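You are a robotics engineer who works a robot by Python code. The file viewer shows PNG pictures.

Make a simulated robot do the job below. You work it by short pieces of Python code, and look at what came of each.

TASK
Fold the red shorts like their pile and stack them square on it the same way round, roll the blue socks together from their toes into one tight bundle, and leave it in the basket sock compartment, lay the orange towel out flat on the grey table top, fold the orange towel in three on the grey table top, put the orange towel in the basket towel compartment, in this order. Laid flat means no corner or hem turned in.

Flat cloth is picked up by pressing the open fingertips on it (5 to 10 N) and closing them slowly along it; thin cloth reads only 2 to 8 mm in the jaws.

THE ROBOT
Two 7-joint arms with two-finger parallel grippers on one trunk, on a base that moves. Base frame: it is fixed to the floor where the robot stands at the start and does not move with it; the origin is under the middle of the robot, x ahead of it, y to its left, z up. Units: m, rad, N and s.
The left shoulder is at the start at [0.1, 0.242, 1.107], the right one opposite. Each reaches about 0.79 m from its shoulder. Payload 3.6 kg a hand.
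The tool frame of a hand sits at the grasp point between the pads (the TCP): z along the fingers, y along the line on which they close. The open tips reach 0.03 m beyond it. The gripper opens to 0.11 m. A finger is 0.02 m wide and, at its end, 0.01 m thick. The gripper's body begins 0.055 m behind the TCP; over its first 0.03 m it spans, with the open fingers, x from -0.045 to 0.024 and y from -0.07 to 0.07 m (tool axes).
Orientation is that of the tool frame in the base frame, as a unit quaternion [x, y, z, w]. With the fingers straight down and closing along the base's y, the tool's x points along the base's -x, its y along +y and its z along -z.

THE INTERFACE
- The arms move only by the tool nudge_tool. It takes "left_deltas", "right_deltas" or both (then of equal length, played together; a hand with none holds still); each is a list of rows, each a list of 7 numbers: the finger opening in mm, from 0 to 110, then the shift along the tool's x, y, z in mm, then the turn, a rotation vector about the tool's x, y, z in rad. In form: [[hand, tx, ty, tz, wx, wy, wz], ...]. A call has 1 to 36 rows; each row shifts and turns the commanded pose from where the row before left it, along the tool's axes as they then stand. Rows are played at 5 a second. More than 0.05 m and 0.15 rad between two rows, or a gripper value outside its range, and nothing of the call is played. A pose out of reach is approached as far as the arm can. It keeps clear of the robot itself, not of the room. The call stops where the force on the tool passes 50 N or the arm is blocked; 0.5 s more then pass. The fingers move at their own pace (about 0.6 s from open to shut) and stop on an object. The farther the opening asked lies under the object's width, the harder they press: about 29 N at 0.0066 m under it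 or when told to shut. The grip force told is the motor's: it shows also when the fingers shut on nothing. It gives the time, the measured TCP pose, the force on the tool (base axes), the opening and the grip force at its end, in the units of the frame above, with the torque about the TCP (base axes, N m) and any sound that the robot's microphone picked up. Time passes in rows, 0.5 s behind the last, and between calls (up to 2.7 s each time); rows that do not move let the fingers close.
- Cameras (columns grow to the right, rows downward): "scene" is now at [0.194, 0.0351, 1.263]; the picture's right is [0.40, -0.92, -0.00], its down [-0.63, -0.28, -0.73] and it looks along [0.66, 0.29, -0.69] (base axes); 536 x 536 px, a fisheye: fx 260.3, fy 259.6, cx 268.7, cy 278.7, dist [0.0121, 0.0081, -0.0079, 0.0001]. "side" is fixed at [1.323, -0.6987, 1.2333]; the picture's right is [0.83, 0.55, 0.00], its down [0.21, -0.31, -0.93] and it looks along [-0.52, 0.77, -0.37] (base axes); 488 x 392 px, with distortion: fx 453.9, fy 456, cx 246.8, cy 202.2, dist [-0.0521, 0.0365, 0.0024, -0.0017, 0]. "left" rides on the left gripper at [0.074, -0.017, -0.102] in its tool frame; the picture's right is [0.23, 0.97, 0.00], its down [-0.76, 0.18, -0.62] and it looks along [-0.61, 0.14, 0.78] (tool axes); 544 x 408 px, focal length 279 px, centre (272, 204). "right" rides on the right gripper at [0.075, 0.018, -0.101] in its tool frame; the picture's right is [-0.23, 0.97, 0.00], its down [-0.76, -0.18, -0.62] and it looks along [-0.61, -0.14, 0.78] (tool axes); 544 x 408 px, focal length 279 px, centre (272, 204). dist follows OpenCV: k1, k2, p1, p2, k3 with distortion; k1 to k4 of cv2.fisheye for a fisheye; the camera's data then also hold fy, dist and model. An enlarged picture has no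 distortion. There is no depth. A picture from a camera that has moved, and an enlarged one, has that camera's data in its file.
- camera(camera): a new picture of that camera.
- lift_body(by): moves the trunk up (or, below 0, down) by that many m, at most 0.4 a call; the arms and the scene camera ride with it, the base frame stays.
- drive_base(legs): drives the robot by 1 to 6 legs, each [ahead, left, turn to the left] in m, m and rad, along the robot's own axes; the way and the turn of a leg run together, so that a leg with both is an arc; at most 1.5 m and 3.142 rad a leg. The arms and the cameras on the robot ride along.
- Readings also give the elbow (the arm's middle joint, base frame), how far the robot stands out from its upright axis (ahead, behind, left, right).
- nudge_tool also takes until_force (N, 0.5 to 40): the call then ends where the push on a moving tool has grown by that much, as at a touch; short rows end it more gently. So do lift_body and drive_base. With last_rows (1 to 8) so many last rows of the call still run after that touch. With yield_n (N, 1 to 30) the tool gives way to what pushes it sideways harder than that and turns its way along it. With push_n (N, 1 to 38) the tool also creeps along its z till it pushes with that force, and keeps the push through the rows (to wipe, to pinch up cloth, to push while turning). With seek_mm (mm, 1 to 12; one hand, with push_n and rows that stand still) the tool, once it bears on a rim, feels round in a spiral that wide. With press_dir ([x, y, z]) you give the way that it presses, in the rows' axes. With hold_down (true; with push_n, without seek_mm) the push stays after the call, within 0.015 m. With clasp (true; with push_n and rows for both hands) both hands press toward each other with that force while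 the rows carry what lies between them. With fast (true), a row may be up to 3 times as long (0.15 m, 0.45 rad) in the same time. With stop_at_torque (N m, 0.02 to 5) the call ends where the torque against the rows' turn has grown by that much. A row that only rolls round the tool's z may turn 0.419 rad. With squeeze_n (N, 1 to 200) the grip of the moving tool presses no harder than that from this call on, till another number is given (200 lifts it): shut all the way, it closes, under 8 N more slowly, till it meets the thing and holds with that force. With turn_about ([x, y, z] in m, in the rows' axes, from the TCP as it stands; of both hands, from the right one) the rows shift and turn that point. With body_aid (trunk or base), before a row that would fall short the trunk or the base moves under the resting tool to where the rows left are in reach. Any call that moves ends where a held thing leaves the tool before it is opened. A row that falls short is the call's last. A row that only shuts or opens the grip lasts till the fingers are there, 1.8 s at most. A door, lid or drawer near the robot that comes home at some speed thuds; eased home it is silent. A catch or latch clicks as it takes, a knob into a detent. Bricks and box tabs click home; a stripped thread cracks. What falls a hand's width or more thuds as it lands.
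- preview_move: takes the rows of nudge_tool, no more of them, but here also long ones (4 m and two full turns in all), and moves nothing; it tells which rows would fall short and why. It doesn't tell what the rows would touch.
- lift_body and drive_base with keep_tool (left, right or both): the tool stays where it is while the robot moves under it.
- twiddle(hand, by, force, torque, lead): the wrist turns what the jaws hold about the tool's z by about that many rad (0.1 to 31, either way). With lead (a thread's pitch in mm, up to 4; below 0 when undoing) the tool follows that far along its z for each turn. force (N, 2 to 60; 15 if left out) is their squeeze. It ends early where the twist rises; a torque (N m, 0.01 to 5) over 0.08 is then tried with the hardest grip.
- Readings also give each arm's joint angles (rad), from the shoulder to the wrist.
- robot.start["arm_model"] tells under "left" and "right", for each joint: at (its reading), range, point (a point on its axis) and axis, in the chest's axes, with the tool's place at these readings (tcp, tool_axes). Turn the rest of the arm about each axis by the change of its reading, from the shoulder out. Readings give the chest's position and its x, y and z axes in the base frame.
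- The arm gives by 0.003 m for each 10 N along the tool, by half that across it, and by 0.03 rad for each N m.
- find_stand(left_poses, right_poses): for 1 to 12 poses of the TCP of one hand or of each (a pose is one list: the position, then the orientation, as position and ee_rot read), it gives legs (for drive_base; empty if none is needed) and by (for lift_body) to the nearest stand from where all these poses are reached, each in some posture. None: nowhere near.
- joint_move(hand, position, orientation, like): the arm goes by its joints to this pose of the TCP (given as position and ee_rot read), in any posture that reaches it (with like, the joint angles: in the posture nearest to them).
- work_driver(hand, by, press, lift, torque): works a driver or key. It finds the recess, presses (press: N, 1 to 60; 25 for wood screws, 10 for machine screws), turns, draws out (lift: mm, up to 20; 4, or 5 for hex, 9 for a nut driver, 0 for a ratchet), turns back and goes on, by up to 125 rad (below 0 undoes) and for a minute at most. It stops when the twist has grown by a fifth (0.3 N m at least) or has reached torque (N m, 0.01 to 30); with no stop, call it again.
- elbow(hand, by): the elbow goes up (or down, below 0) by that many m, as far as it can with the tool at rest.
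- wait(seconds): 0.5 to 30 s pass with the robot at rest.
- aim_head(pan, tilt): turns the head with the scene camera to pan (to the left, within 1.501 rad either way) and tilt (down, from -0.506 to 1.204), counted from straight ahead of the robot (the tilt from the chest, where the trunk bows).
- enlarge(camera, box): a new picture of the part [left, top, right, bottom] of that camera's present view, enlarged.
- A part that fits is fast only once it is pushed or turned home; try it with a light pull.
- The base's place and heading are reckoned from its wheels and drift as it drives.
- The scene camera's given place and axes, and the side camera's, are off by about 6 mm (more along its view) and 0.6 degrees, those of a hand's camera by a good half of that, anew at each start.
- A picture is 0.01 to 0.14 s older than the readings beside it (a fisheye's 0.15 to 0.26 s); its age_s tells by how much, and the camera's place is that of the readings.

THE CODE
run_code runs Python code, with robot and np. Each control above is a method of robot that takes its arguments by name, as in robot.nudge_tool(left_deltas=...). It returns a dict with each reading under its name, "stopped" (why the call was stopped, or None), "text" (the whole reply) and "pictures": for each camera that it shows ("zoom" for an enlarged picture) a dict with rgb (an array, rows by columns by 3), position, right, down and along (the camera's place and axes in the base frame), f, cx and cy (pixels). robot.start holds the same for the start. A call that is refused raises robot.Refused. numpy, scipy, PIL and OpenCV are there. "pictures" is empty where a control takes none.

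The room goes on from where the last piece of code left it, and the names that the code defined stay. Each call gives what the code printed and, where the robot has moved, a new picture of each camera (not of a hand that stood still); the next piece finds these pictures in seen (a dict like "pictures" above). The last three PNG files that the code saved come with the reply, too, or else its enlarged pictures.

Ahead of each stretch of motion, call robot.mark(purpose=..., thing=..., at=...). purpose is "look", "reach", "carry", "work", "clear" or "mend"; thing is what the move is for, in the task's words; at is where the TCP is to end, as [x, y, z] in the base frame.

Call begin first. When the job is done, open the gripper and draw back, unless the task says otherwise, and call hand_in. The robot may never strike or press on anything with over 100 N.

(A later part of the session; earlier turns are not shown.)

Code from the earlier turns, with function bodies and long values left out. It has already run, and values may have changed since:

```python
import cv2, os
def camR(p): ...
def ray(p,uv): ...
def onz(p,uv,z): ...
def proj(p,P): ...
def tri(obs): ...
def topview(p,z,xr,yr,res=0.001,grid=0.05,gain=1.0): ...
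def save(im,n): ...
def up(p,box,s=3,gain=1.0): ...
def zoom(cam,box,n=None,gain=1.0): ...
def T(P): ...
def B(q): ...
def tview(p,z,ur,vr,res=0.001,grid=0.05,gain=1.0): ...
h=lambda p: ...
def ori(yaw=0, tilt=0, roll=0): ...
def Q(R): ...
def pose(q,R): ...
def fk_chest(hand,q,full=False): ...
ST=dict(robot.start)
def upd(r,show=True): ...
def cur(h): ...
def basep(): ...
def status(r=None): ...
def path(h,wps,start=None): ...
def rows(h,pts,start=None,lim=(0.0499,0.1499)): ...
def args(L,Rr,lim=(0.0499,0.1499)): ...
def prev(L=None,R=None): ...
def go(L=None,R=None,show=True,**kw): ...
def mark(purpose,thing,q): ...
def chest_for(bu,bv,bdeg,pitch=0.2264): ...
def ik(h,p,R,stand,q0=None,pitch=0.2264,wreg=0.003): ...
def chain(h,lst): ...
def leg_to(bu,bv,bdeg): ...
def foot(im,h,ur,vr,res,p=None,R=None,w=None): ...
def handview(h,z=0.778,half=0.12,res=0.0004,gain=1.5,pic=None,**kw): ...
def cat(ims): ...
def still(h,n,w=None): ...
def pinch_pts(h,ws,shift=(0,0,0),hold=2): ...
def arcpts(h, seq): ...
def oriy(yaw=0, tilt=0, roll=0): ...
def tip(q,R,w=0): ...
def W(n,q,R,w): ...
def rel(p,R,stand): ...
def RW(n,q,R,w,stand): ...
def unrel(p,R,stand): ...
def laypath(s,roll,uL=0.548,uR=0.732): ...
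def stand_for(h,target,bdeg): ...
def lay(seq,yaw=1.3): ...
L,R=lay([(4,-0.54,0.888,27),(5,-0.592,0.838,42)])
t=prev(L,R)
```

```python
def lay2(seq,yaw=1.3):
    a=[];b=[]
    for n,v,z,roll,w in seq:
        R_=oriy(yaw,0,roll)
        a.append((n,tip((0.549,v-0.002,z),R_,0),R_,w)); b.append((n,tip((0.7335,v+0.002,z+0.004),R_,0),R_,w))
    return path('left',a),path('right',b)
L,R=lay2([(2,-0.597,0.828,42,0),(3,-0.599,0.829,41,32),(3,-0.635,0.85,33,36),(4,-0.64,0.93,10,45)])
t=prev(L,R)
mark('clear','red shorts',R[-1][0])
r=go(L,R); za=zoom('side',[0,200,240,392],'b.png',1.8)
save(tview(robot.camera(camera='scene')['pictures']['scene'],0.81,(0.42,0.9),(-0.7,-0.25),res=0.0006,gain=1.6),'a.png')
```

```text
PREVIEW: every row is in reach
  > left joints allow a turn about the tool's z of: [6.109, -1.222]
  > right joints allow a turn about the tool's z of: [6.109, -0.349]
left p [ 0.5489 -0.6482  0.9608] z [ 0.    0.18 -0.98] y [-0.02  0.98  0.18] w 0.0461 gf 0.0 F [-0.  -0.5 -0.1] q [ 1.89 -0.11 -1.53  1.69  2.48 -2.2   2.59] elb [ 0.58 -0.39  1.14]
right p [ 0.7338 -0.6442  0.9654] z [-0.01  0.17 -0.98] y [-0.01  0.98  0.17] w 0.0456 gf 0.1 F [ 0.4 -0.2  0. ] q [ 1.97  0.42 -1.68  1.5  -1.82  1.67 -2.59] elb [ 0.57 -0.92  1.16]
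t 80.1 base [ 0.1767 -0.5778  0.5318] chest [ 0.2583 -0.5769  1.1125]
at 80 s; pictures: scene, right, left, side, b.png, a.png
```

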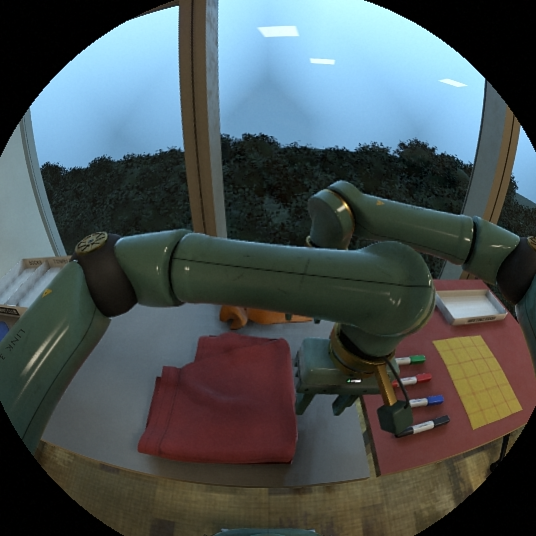

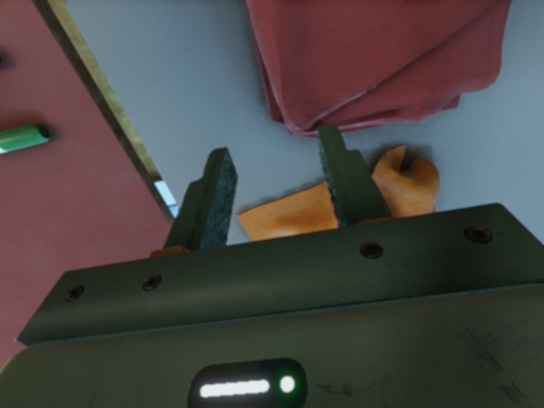

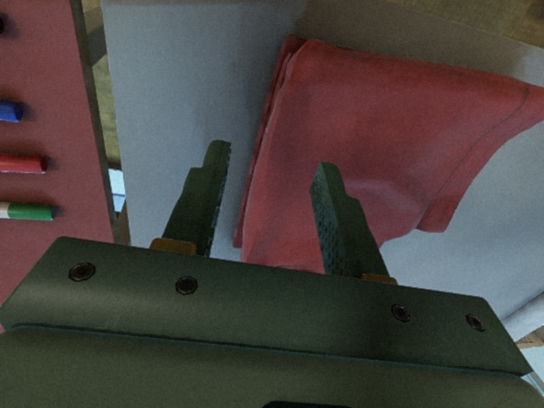

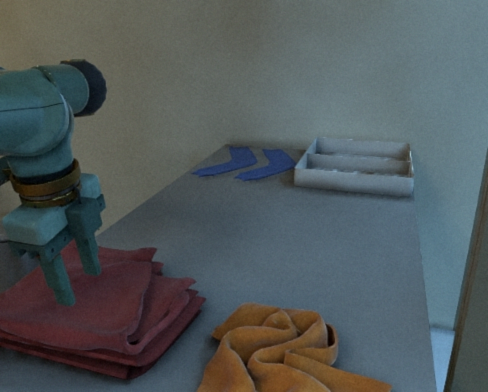

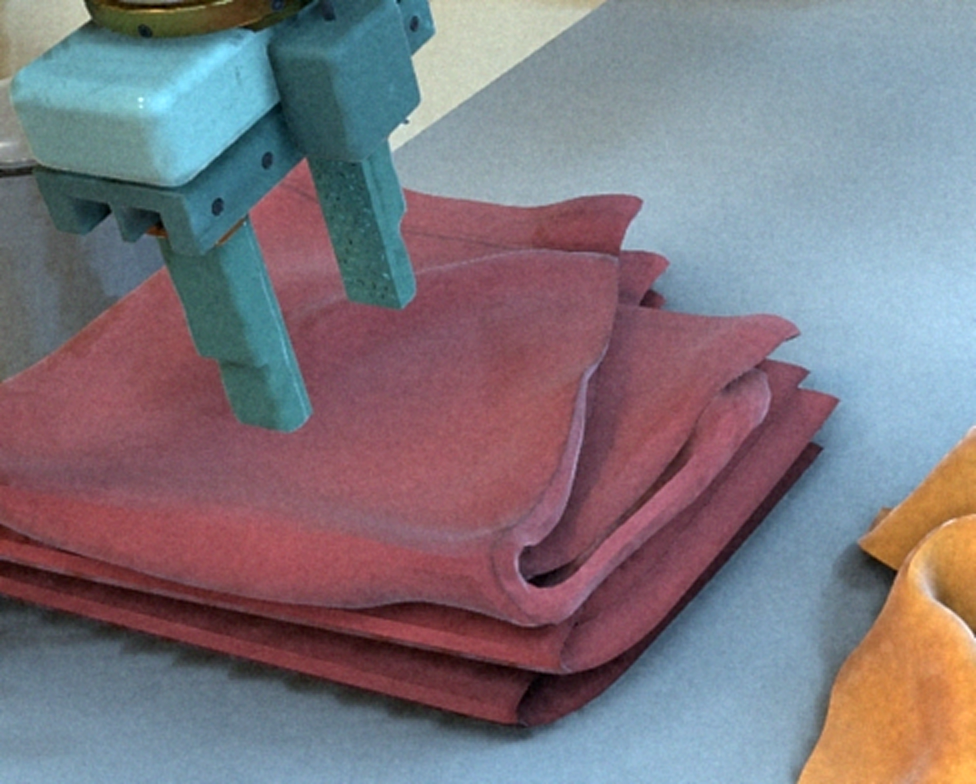

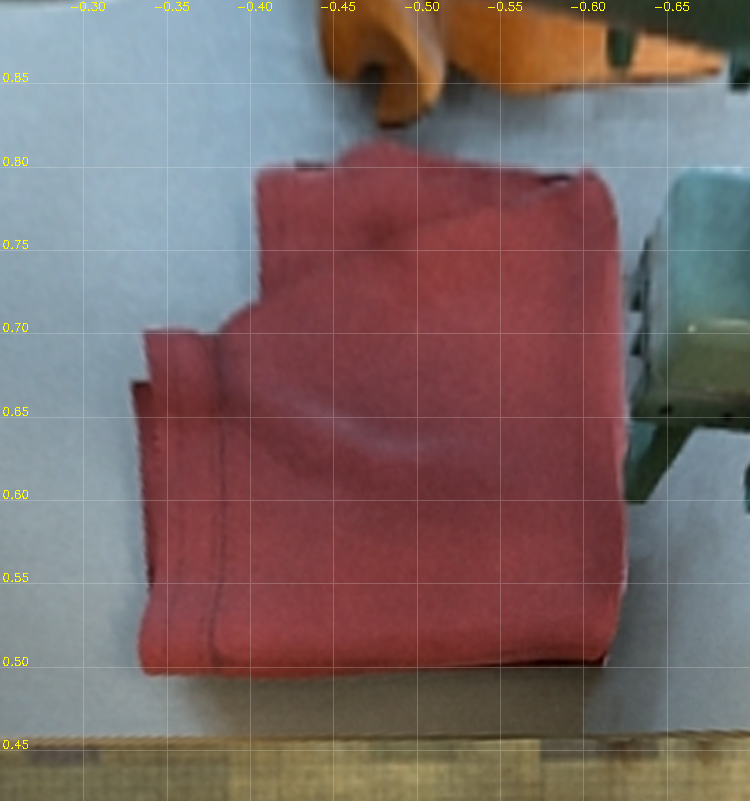

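```python
za=zoom('side',[135,262,215,335],'a.png',2.2)
zb=zoom('scene',[180,315,270,385],'b.png',1.8)
zc=zoom('right',[340,30,520,165],'c.png',1.8)
```

```text
at 80 s; pictures: a.png, b.png, c.png
```

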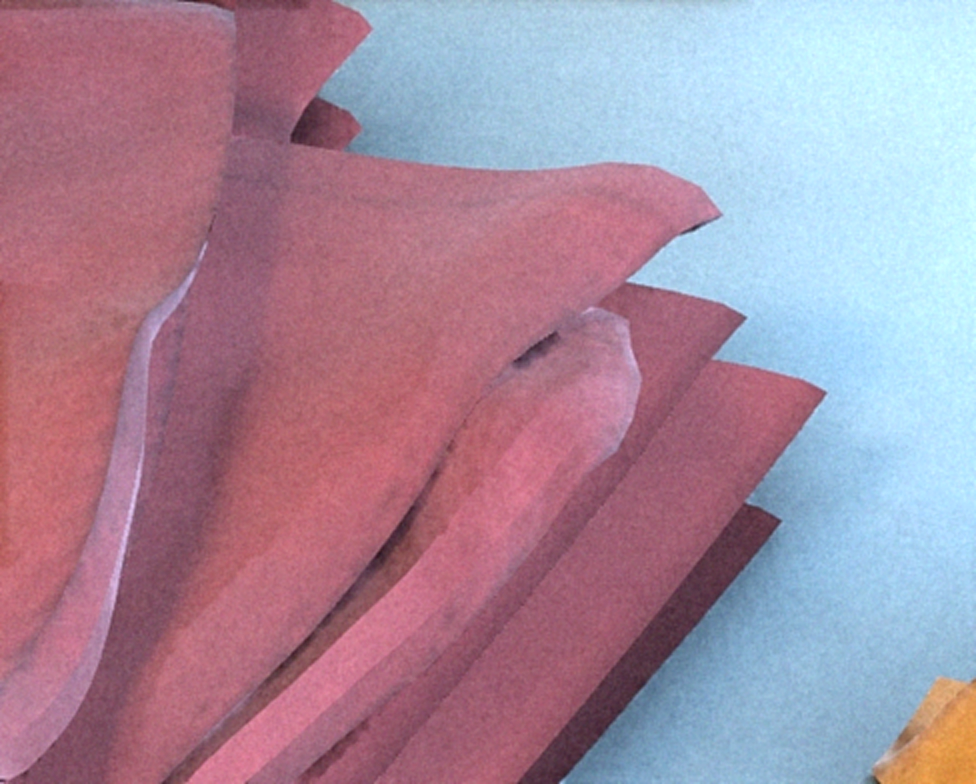

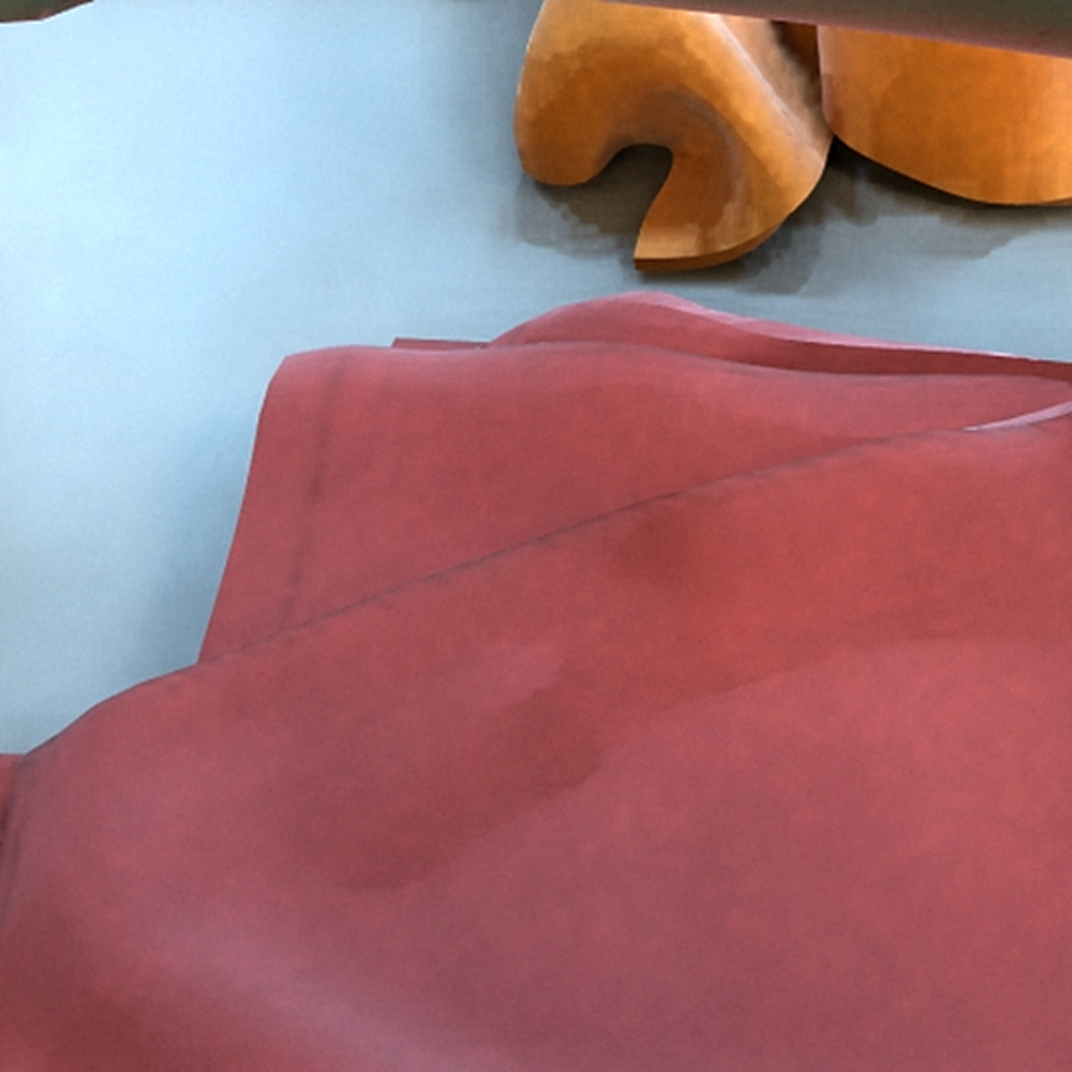

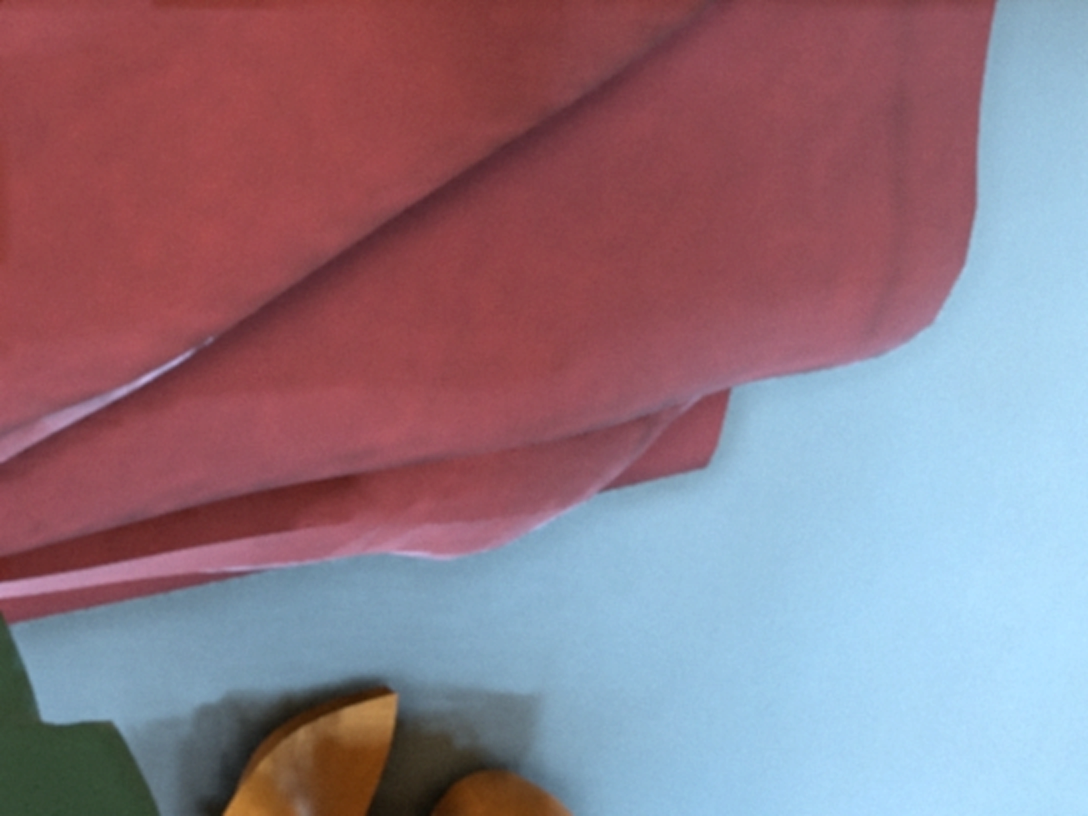

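```python
def fingertip(q,R,w,side):
    """TCP so that the outer face's end of the finger on that side (+1/-1 along tool y) is at q"""
    return np.array(q,float)-0.03*T(R[:,2])-side*(w/2000+0.01)*T(R[:,1])
mark('mend','red shorts',(0.74,-0.28,0.87))
r=upd(robot.drive_base(legs=[leg_to(0.20,-0.36,0)]))
Rl=ori(0,0,-80)
L=path('left',[(6,(0.66,-0.30,0.99),ori(0,0,-30),90),(7,fingertip((0.74,-0.28,0.815),Rl,110,1),Rl,110)])
R=path('right',[(6,(0.68,-0.56,1.0),ori(0,0,0),55),(7,(0.62,-0.64,1.0),ori(0,0,0),55)])
t=prev(L,R)
q=None
for p,R_,w in L[::2]:
    q,e,er=ik('left',p,R_,tuple(basep()),q); cp,C=chest_for(*basep()); pts=fk_chest('left',q,True)[2]; print(q.round(2),round(e,3),T(cp+C@pts[3]),T(cp+C@pts[5]))
```

```text
left p [ 0.5716 -0.4323  0.9608] z [ 0.    0.18 -0.98] y [-0.01  0.98  0.18] w 0.0461 gf 0.0 F [0.  0.1 0.3] q [ 1.89 -0.11 -1.53  1.69  2.48 -2.2   2.59] elb [ 0.61 -0.18  1.14]
right p [ 0.7562 -0.4291  0.9658] z [-0.    0.17 -0.99] y [-0.01  0.99  0.17] w 0.0456 gf 0.0 F [0.2 0.  0.2] q [ 1.97  0.42 -1.68  1.5  -1.82  1.67 -2.59] elb [ 0.59 -0.7   1.16]
t 82.0 base [ 0.2041 -0.3574  0.0734] chest [ 0.2816 -0.3588  1.1123]
PREVIEW: every row is in reach
[ 1.83 -0.02 -1.45  1.8   2.39 -2.16  2.58] 0.0 [ 0.6179 -0.1507  1.1207] [ 0.5758 -0.4354  1.1526]
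[ 1.67  0.25 -1.26  1.98  2.26 -2.1   2.43] 0.0 [ 0.6144 -0.0638  1.0767] [ 0.6056 -0.3402  1.1626]
[ 1.47  0.49 -1.    2.04  2.21 -2.03  2.14] 0.0 [0.5836 0.009  1.0292] [ 0.6443 -0.2409  1.1623]
[ 1.24  0.56 -0.76  2.    2.14 -1.91  1.85] 0.0 [0.5509 0.0333 0.9788] [ 0.6739 -0.1766  1.1356]
[ 0.96  0.53 -0.54  1.89  2.08 -1.77  1.48] 0.0 [0.5113 0.0299 0.9192] [ 0.7042 -0.1277  1.0668]
[ 0.77  0.43 -0.37  1.7   2.13 -1.69  1.12] 0.0 [0.4795 0.0059 0.8753] [ 0.7294 -0.0925  0.9833]
[ 0.68  0.33 -0.25  1.52  2.27 -1.69  0.87] 0.0 [ 0.463  -0.0211  0.8521] [ 0.74   -0.0746  0.9171]
at 82 s; pictures: scene, right, left, side
```

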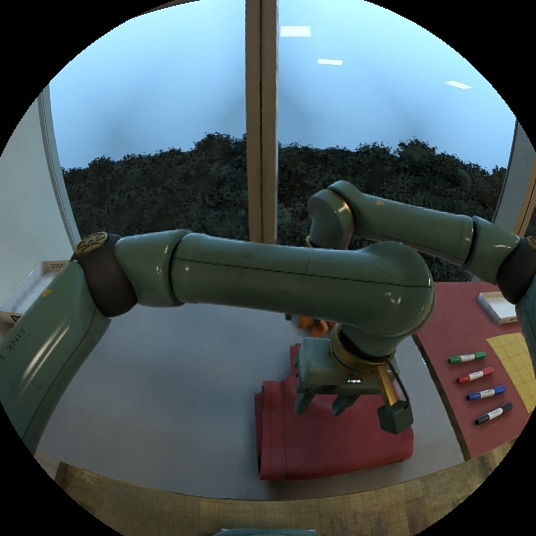

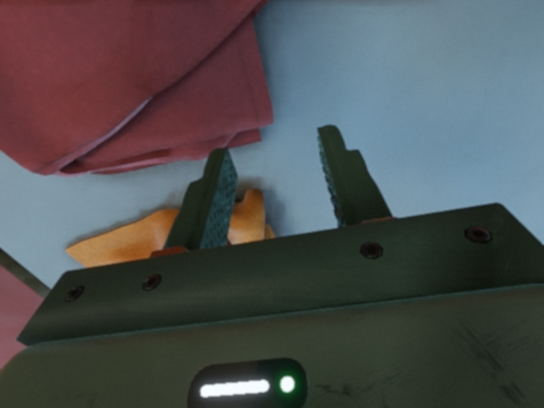

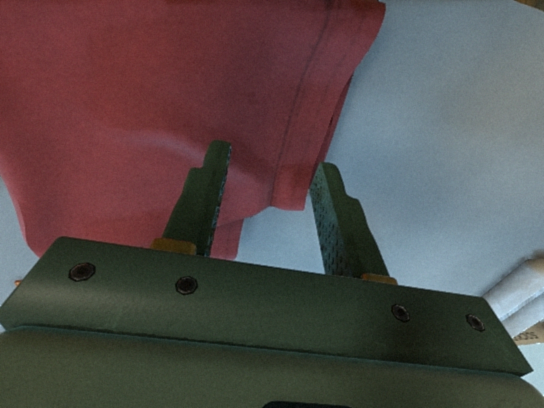

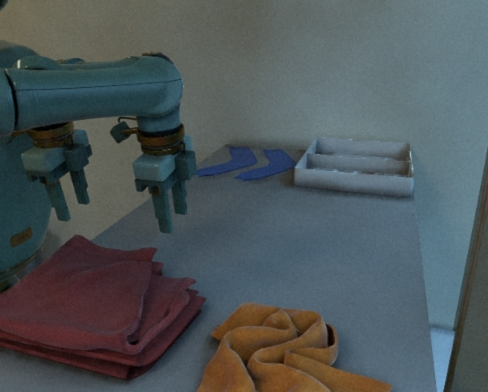

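```python
r=go(L[:10],R[:10])
```

```text
> left joints allow a turn about the tool's z of: [4.887, -2.618]
  > right joints allow a turn about the tool's z of: [6.283, -0.349]
left p [ 0.7177 -0.2704  0.9253] z [ 0.   -0.86 -0.52] y [ 0.01  0.52 -0.86] w 0.1010 gf 0.0 F [-0.1 -0.4  0.2] q [ 0.86  0.49 -0.46  1.77  2.1  -1.7   1.26] elb [0.49 0.02 0.9 ]
right p [ 0.636  -0.6207  0.9994] z [ 0.  0. -1.] y [-0.  1.  0.] w 0.0547 gf 0.1 F [-0.1 -0.2  0.4] q [ 2.26  1.04 -1.84  2.12 -1.92  1.9  -2.71] elb [ 0.47 -0.86  1.18]
t 84.5 base [ 0.204  -0.3579  0.0734] chest [ 0.2813 -0.3598  1.1125]
at 84 s; pictures: scene, right, left, side
```

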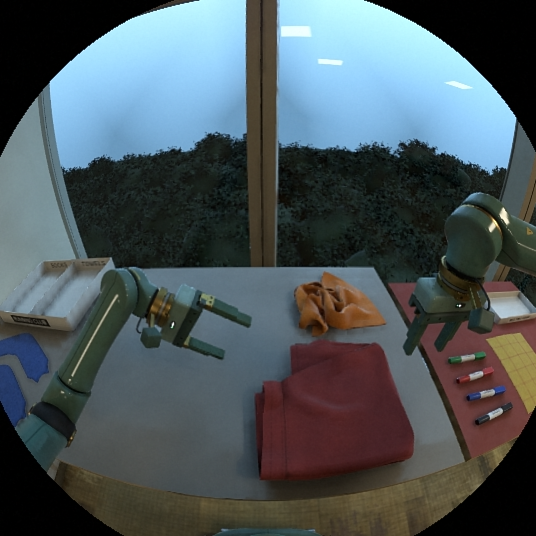

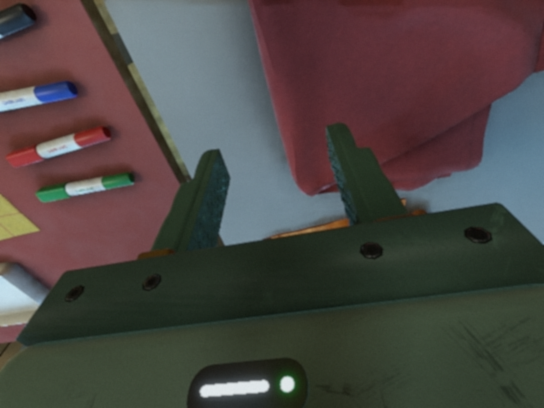

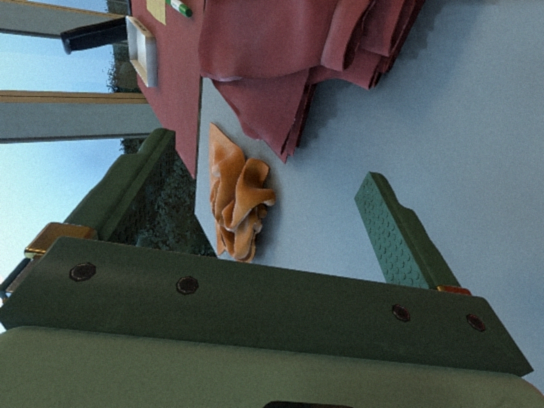

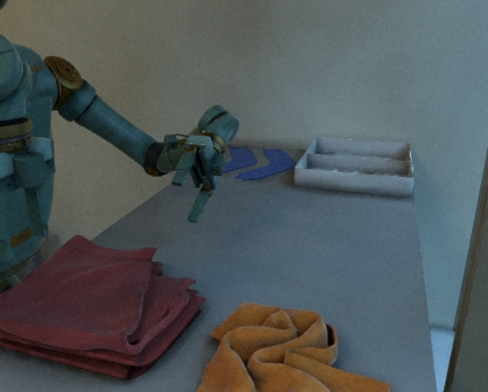

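```python
r=upd(robot.elbow(hand='left',by=0.13))
Rl=ori(0,0,-82)
L=path('left',[(5,fingertip((0.745,-0.30,0.80),Rl,110,1),Rl,110)])
t=prev(L)
if 'short' not in t:
    r=go(L)
    zc=zoom('left',[150,0,400,190]); save(np.clip(np.rot90(cv2.resize(zc['rgb'],None,fx=2,fy=2,interpolation=cv2.INTER_CUBIC),-1)*2.0,0,255).astype(np.uint8),'a.png')
```

```text
left p [ 0.7176 -0.2716  0.9264] z [ 0.   -0.85 -0.52] y [-0.    0.52 -0.85] w 0.1010 gf 0.1 F [ 0.  -0.2 -0.1] q [ 1.37  0.84 -1.26  1.78  2.35 -1.02  0.88] elb [0.51 0.1  1.02]
right p [ 0.636  -0.6205  0.9997] z [ 0.  0. -1.] y [-0.  1.  0.] w 0.0547 gf 0.0 F [ 0.2 -0.3  0.1] q [ 2.26  1.04 -1.84  2.12 -1.92  1.91 -2.71] elb [ 0.47 -0.86  1.18]
t 85.9 base [ 0.204  -0.3579  0.0734] chest [ 0.2814 -0.3597  1.1123]
PREVIEW: every row is in reach
  > left joints allow a turn about the tool's z of: [4.363, -2.793]
left p [ 0.7454 -0.279   0.8689] z [-0.   -0.99 -0.14] y [ 0.01  0.14 -0.99] w 0.1080 gf 0.0 F [ 0.2 -0.1 -0.2] q [ 0.96  0.62 -0.91  1.42  2.66 -1.18  0.37] elb [0.49 0.05 0.92]
right p [ 0.6359 -0.6206  1.0001] z [ 0.  0. -1.] y [-0.  1.  0.] w 0.0547 gf 0.1 F [ 0.5 -0.   0. ] q [ 2.26  1.04 -1.84  2.12 -1.92  1.91 -2.71] elb [ 0.47 -0.86  1.18]
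t 87.3 base [ 0.204  -0.3579  0.0734] chest [ 0.2814 -0.3597  1.1121]
at 87 s; pictures: scene, left, side, a.png
```

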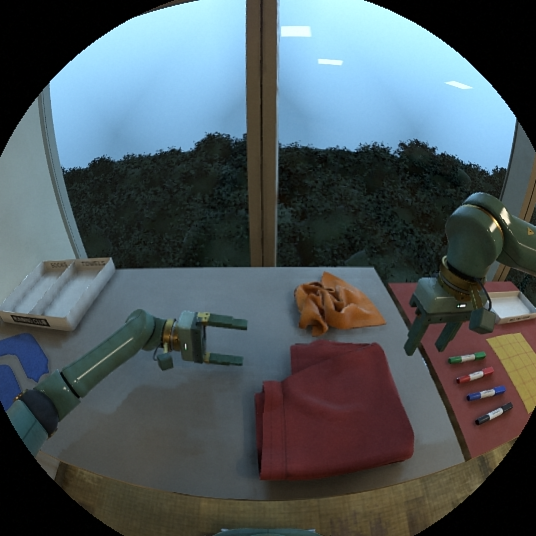

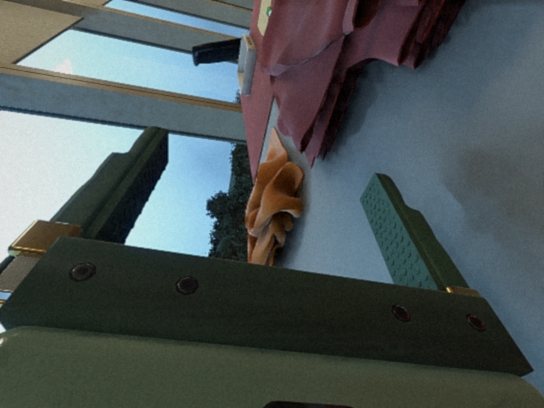

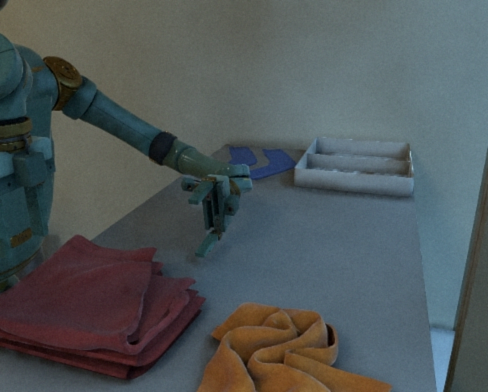

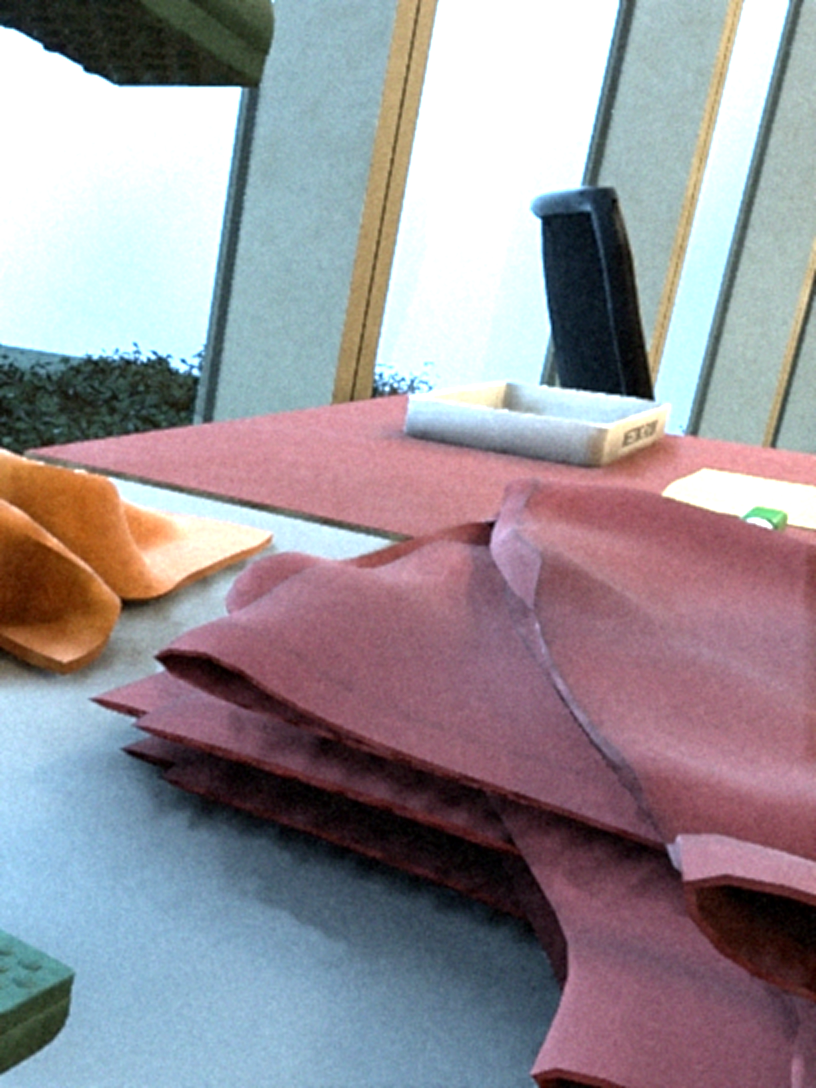

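```python
zc=zoom('left',[290,35,380,175]); im=np.rot90(cv2.resize(zc['rgb'],None,fx=2,fy=2,interpolation=cv2.INTER_CUBIC),-1)
save(np.clip(255*(im/255.)**0.6*1.6,0,255).astype(np.uint8),'a.png')
zc1=zoom('left',[150,0,400,190]); za=zoom('side',[135,262,215,335]); zb=zoom('scene',[275,325,355,405],'b.png',1.7)
def unrot(p,H=816): return h((p[1],H-1-p[0]))
for n,a,b in [('upper corner',(158,657),(722,215)),('pile hem1',(135,725),(746,318)),('pile hem2',(91,700),(826,392))]:
    X,e=tri([(zc1,unrot(a)),(za,h(b))]); print(n,T(X),e)
```

```text
upper corner [ 0.7867 -0.4144  0.81  ] [0.004, 0.004]
pile hem1 [ 0.7906 -0.4155  0.7918] [0.004, 0.004]
pile hem2 [ 0.8093 -0.4267  0.7886] [0.0042, 0.0042]
at 87 s; pictures: a.png, b.png
```

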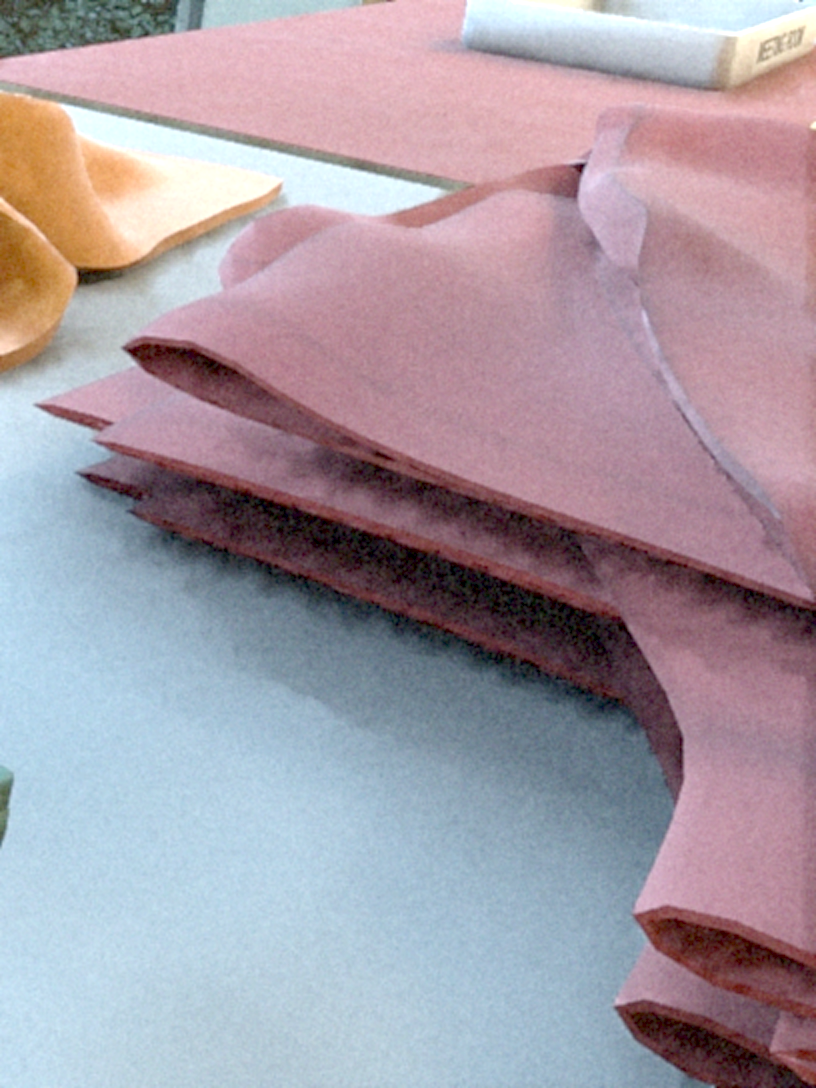

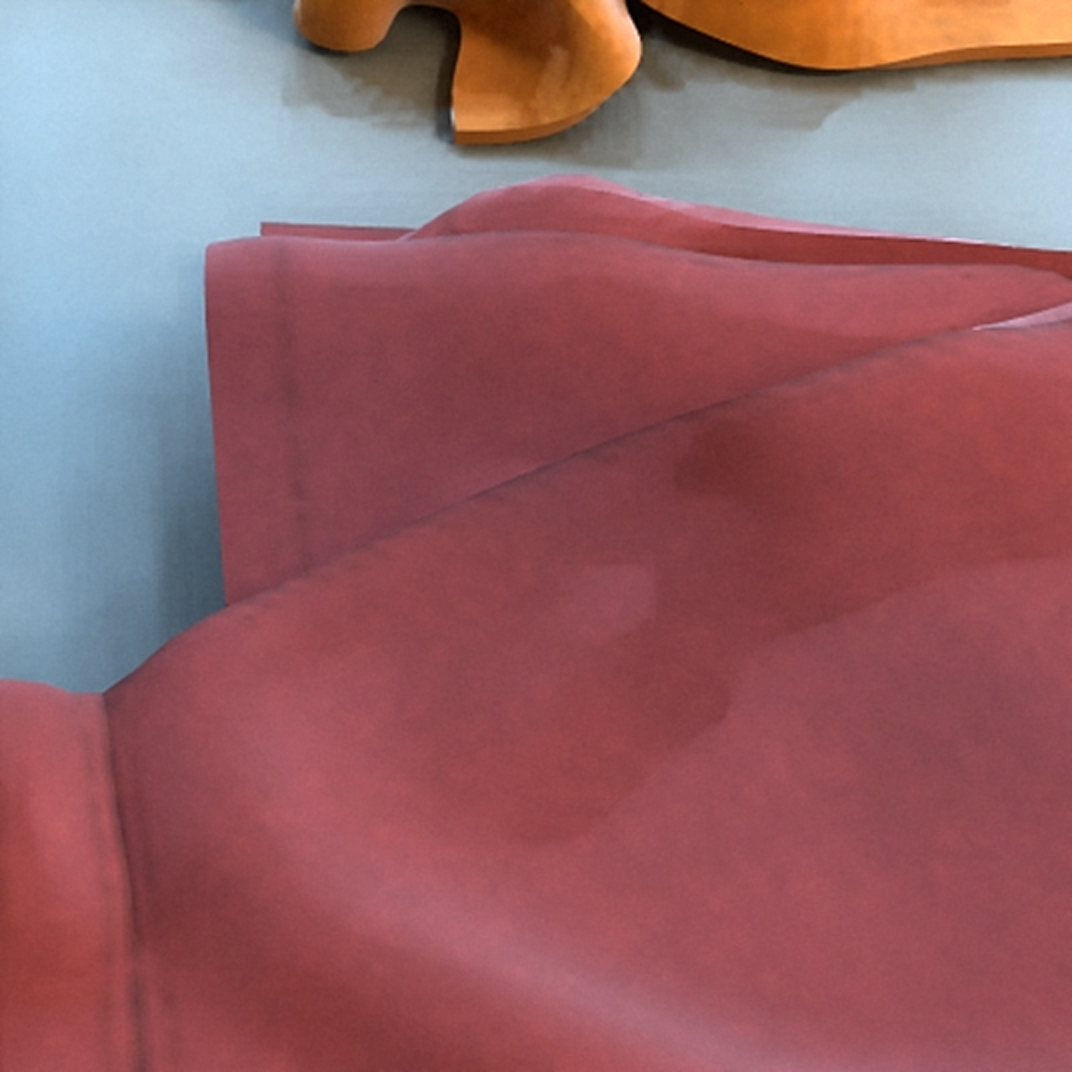

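```python
Rl=ori(0,0,-80)
L=path('left',[(5,fingertip((0.772,-0.392,0.812),Rl,108,1),Rl,110)])
r=go(L)
L=path('left',[(6,fingertip((0.772,-0.394,0.790),Rl,108,1),Rl,110)])
r=go(L,until_force=2.0)
def ftip(h,side=1):
    p,R=cur(h); return p+0.03*T(R[:,2])+side*(ST[h+'_width']/2+0.01)*T(R[:,1])
print(ftip('left'))
za=zoom('side',[135,232,235,335],'b.png',2.0)
zc=zoom('left',[250,0,480,240]); im=np.rot90(cv2.resize(zc['rgb'],None,fx=2,fy=2,interpolation=cv2.INTER_CUBIC),-1)
save(np.clip(255*(im/255.)**0.6*1.4,0,255).astype(np.uint8),'a.png')
```

```text
> left joints allow a turn about the tool's z of: [3.84, -2.793]
left p [ 0.7722 -0.3724  0.8792] z [-0.   -0.98 -0.17] y [-0.01  0.17 -0.98] w 0.1080 gf 0.0 F [-0.1  0.1  0.4] q [ 1.05  0.38 -0.94  1.29  2.45 -1.09  0.49] elb [ 0.53 -0.02  0.92]
right p [ 0.6359 -0.6206  0.9999] z [ 0.  0. -1.] y [-0.  1.  0.] w 0.0547 gf 0.0 F [ 0.6 -0.2  0.2] q [ 2.26  1.04 -1.84  2.12 -1.92  1.9  -2.71] elb [ 0.47 -0.86  1.18]
t 89.3 base [ 0.204  -0.3579  0.0734] chest [ 0.2813 -0.3598  1.1126]
STOPPED: stopped in row 4 (left hand): the force on the tool changed by as much as was asked; the commanded pose now lies on the row's line, as far along as the tool got
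  > left joints allow a turn about the tool's z of: [3.84, -2.793]
  > stopped in row 4 (left hand): the force on the tool changed by as much as was asked; the commanded pose now lies on the row's line, as far along as the tool got
left p [ 0.7718 -0.374   0.8756] z [-0.   -0.99 -0.17] y [-0.    0.17 -0.99] w 0.1097 gf 0.0 F [-0.4  0.3  1.2] q [ 1.04  0.37 -0.94  1.27  2.45 -1.09  0.48] elb [ 0.53 -0.03  0.92]
right p [ 0.6357 -0.6206  1.    ] z [ 0.  0. -1.] y [-0.  1.  0.] w 0.0547 gf 0.0 F [ 0.1 -0.2  0.2] q [ 2.26  1.04 -1.84  2.12 -1.92  1.9  -2.71] elb [ 0.47 -0.86  1.18]
t 90.5 base [ 0.204  -0.3579  0.0734] chest [ 0.281  -0.3598  1.1126]
[ 0.7715 -0.3926  0.8066]
at 91 s; pictures: scene, left, side, b.png, a.png
```

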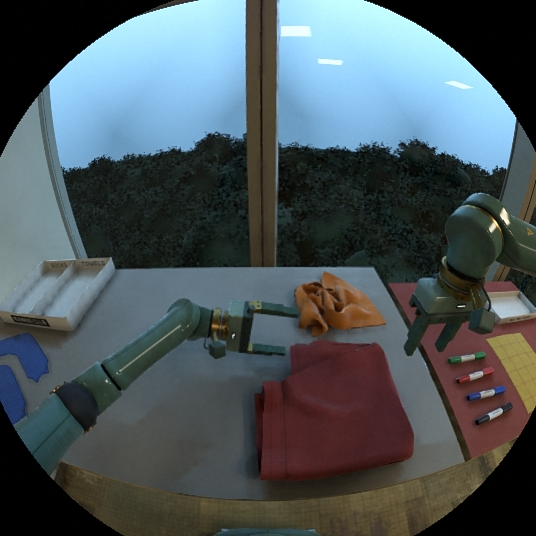

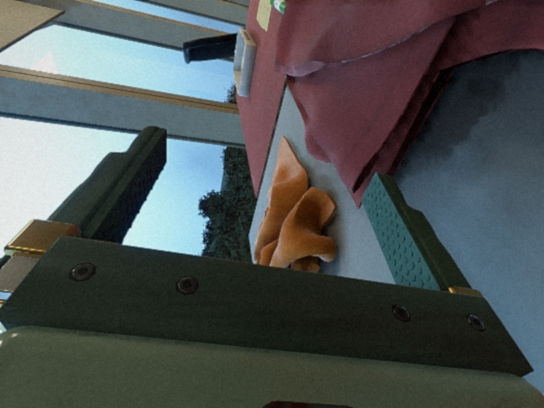

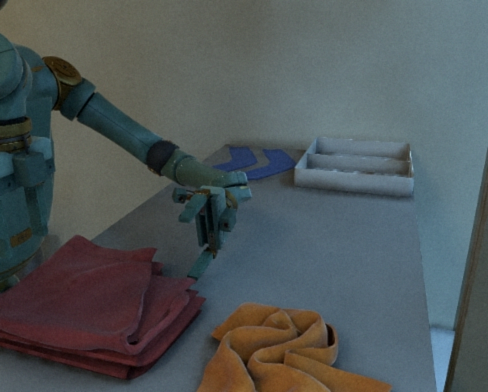

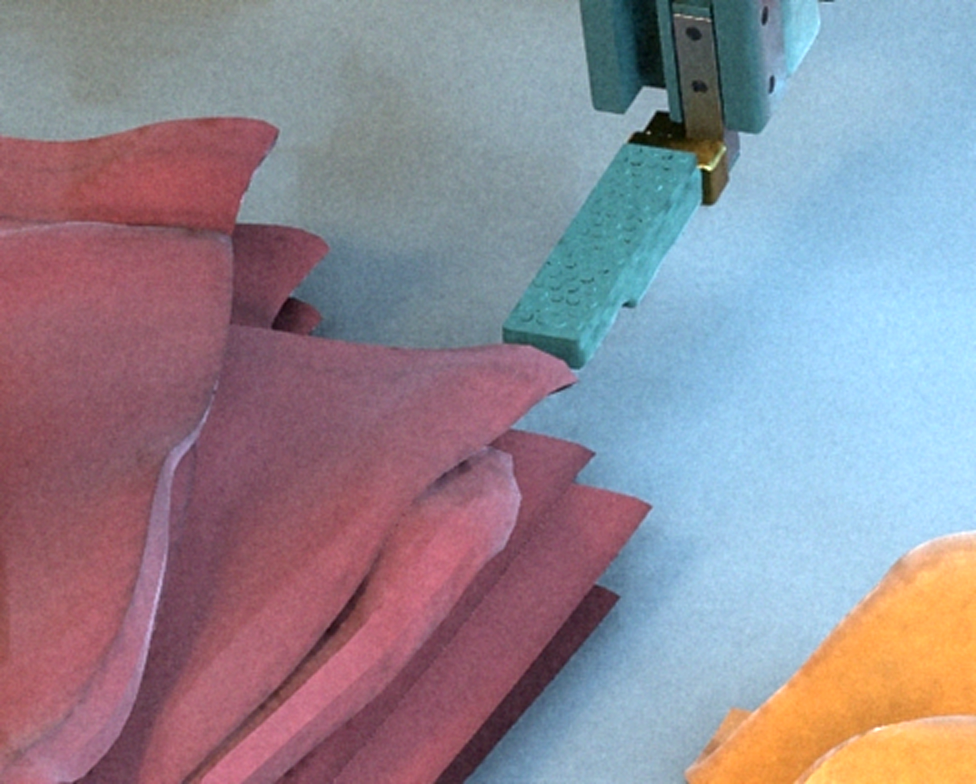

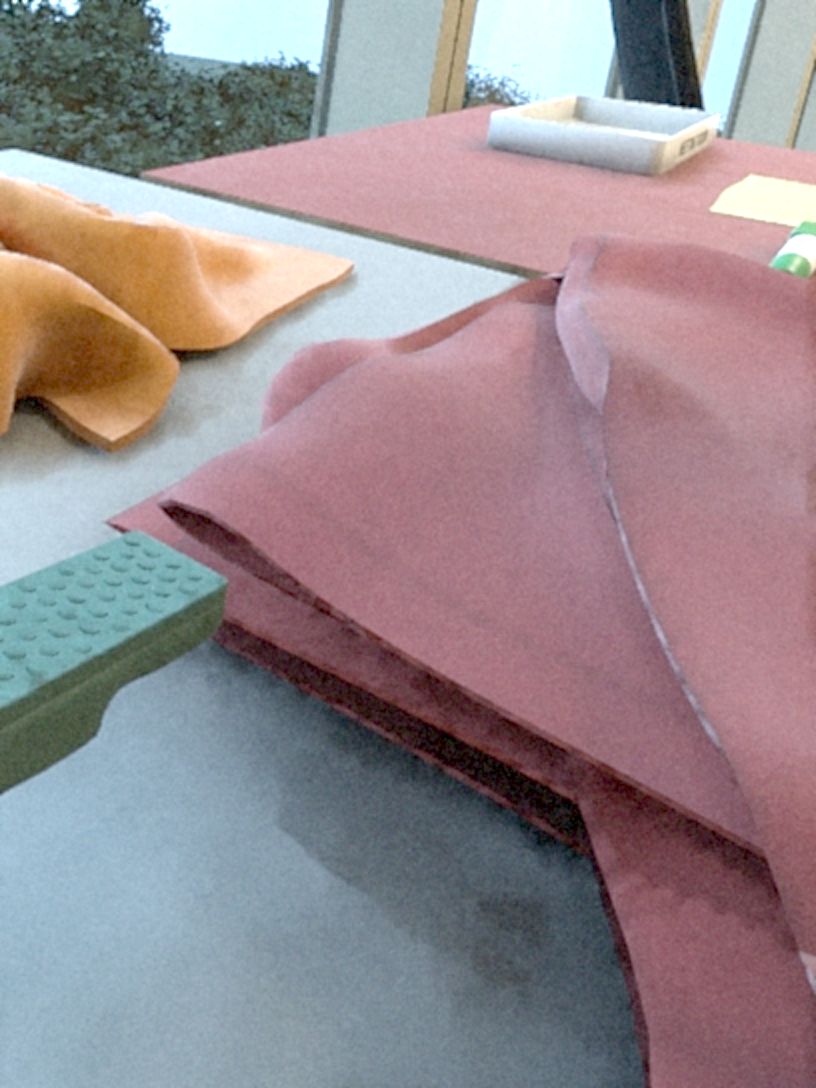

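```python
R=path('right',[W(5,(0.77,-0.55,0.90),ori(0,0),48),W(3,(0.795,-0.537,0.85),ori(0,0),45)])
t=prev(None,R)
if 'short' not in t:
    mark('mend','red shorts',(0.795,-0.537,0.84)); r=go(None,R)
    save(cat([handview('right',0.815,half=0.1,res=0.0003,gain=1.8)]),'a.png')
    za=zoom('side',[90,250,215,360],'b.png',2.0)
```

```text
PREVIEW: every row is in reach
  > right joints allow a turn about the tool's z of: [6.109, -0.175]
left p [ 0.7723 -0.3728  0.8752] z [-0.   -0.99 -0.17] y [-0.    0.17 -0.99] w 0.1099 gf 0.0 F [-0.1 -0.1 -0.2] q [ 1.04  0.37 -0.94  1.27  2.45 -1.1   0.48] elb [ 0.53 -0.03  0.92]
right p [ 0.7947 -0.5365  0.8792] z [-0.  0. -1.] y [-0.  1.  0.] w 0.0446 gf 0.1 F [ 0.1 -0.2  0.1] q [ 1.89  0.51 -1.85  1.38 -1.93  1.62 -2.78] elb [ 0.59 -0.73  1.13]
t 93.0 base [ 0.204  -0.3579  0.0734] chest [ 0.2813 -0.3597  1.1126]
at 93 s; pictures: scene, right, side, a.png, b.png
```

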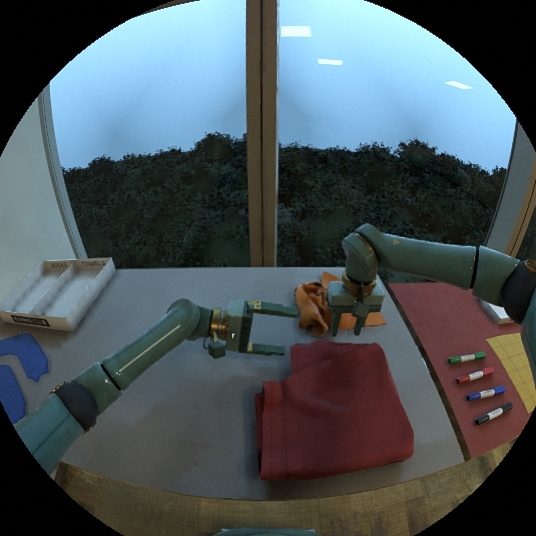

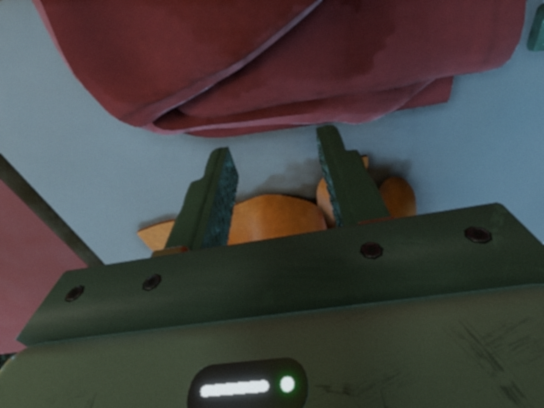

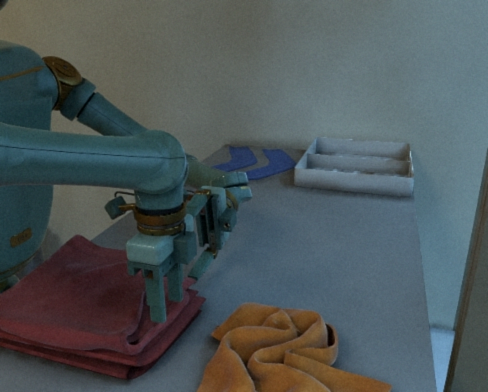

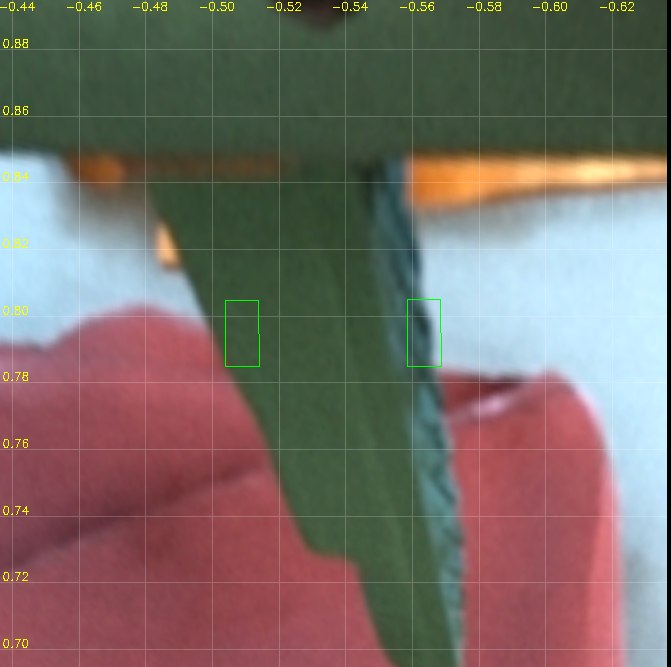

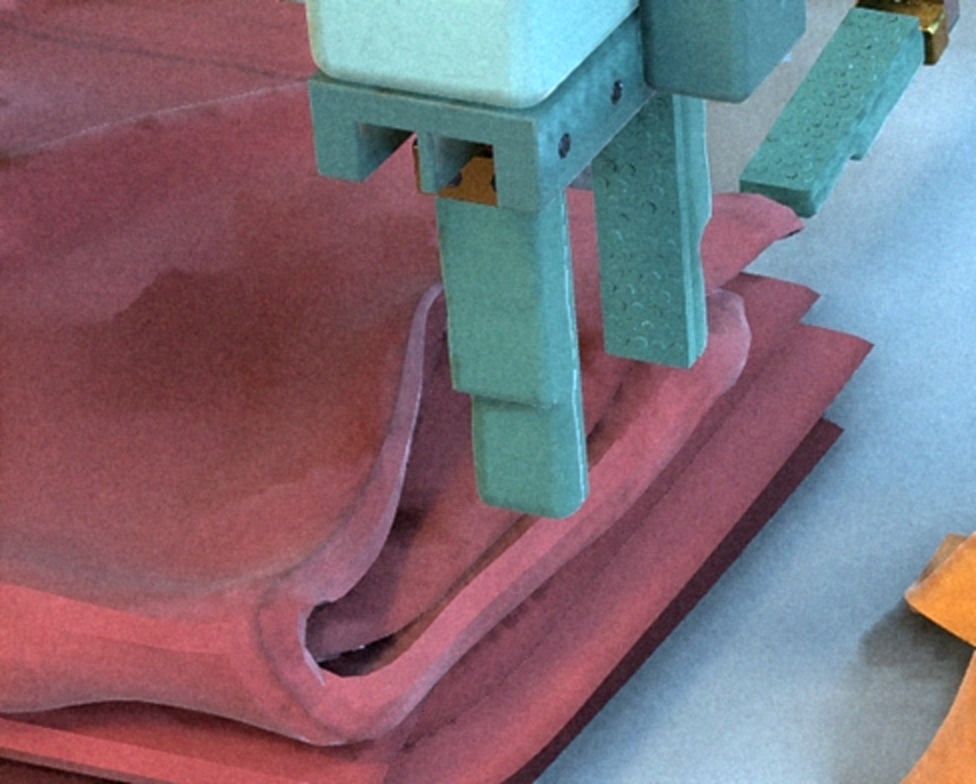

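```python
R=path('right',[W(4,(0.779,-0.533,0.813),oriy(-10,0),42)])
r=go(None,R,show=False)
r=go(None,still('right',4),push_n=6)
r=go(None,pinch_pts('right',[36,30,24,18,12,0],(-0.002,-0.014,0)),push_n=6)
p,_=cur('right')
R=path('right',[W(7,(p[0]-0.018,p[1]-0.002,0.872),oriy(-8,0,28),0)])
t=prev(None,R)
if ST['right_width']>0.003 and 'short' not in t:
    r=go(None,R)
    za=zoom('side',[90,220,235,350],'b.png',2.0)
    zc=zoom('left',[170,0,430,260]); im=np.rot90(cv2.resize(zc['rgb'],None,fx=2,fy=2,interpolation=cv2.INTER_CUBIC),-1)
    save(np.clip(255*(im/255.)**0.6*1.4,0,255).astype(np.uint8),'a.png')
```

```text
> right joints allow a turn about the tool's z of: [5.934, -0.524]
left p [ 0.7721 -0.3728  0.8753] z [-0.   -0.98 -0.17] y [-0.    0.17 -0.98] w 0.1099 gf 0.1 F [-0.  -0.1 -0.1] q [ 1.04  0.37 -0.94  1.27  2.45 -1.1   0.48] elb [ 0.53 -0.03  0.92]
right p [ 0.7801 -0.5335  0.8487] z [ 0. -0. -1.] y [ 0.17  0.99 -0.  ] w 0.0406 gf 0.2 F [ 3.  -1.6  6.5] q [ 1.82  0.53 -1.84  1.45 -1.98  1.57 -2.52] elb [ 0.58 -0.74  1.11]
t 95.4 base [ 0.204  -0.3579  0.0734] chest [ 0.281  -0.3596  1.1126]
  > right joints allow a turn about the tool's z of: [5.934, -0.524]
left p [ 0.772  -0.3723  0.8754] z [-0.   -0.99 -0.17] y [-0.    0.17 -0.99] w 0.1099 gf 0.2 F [-0.  -0.1  0. ] q [ 1.04  0.37 -0.94  1.27  2.45 -1.1   0.48] elb [ 0.53 -0.03  0.92]
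right p [ 0.7773 -0.5461  0.8487] z [ 0.  0. -1.] y [0.18 0.98 0.  ] w 0.0026 gf 5.5 F [0.7 3.1 5.5] q [ 1.83  0.57 -1.84  1.47 -1.98  1.56 -2.53] elb [ 0.58 -0.75  1.11]
t 97.1 base [ 0.204  -0.3579  0.0734] chest [ 0.2809 -0.3591  1.1126]
PREVIEW: every row is in reach
at 97 s; pictures: scene, right, side
```

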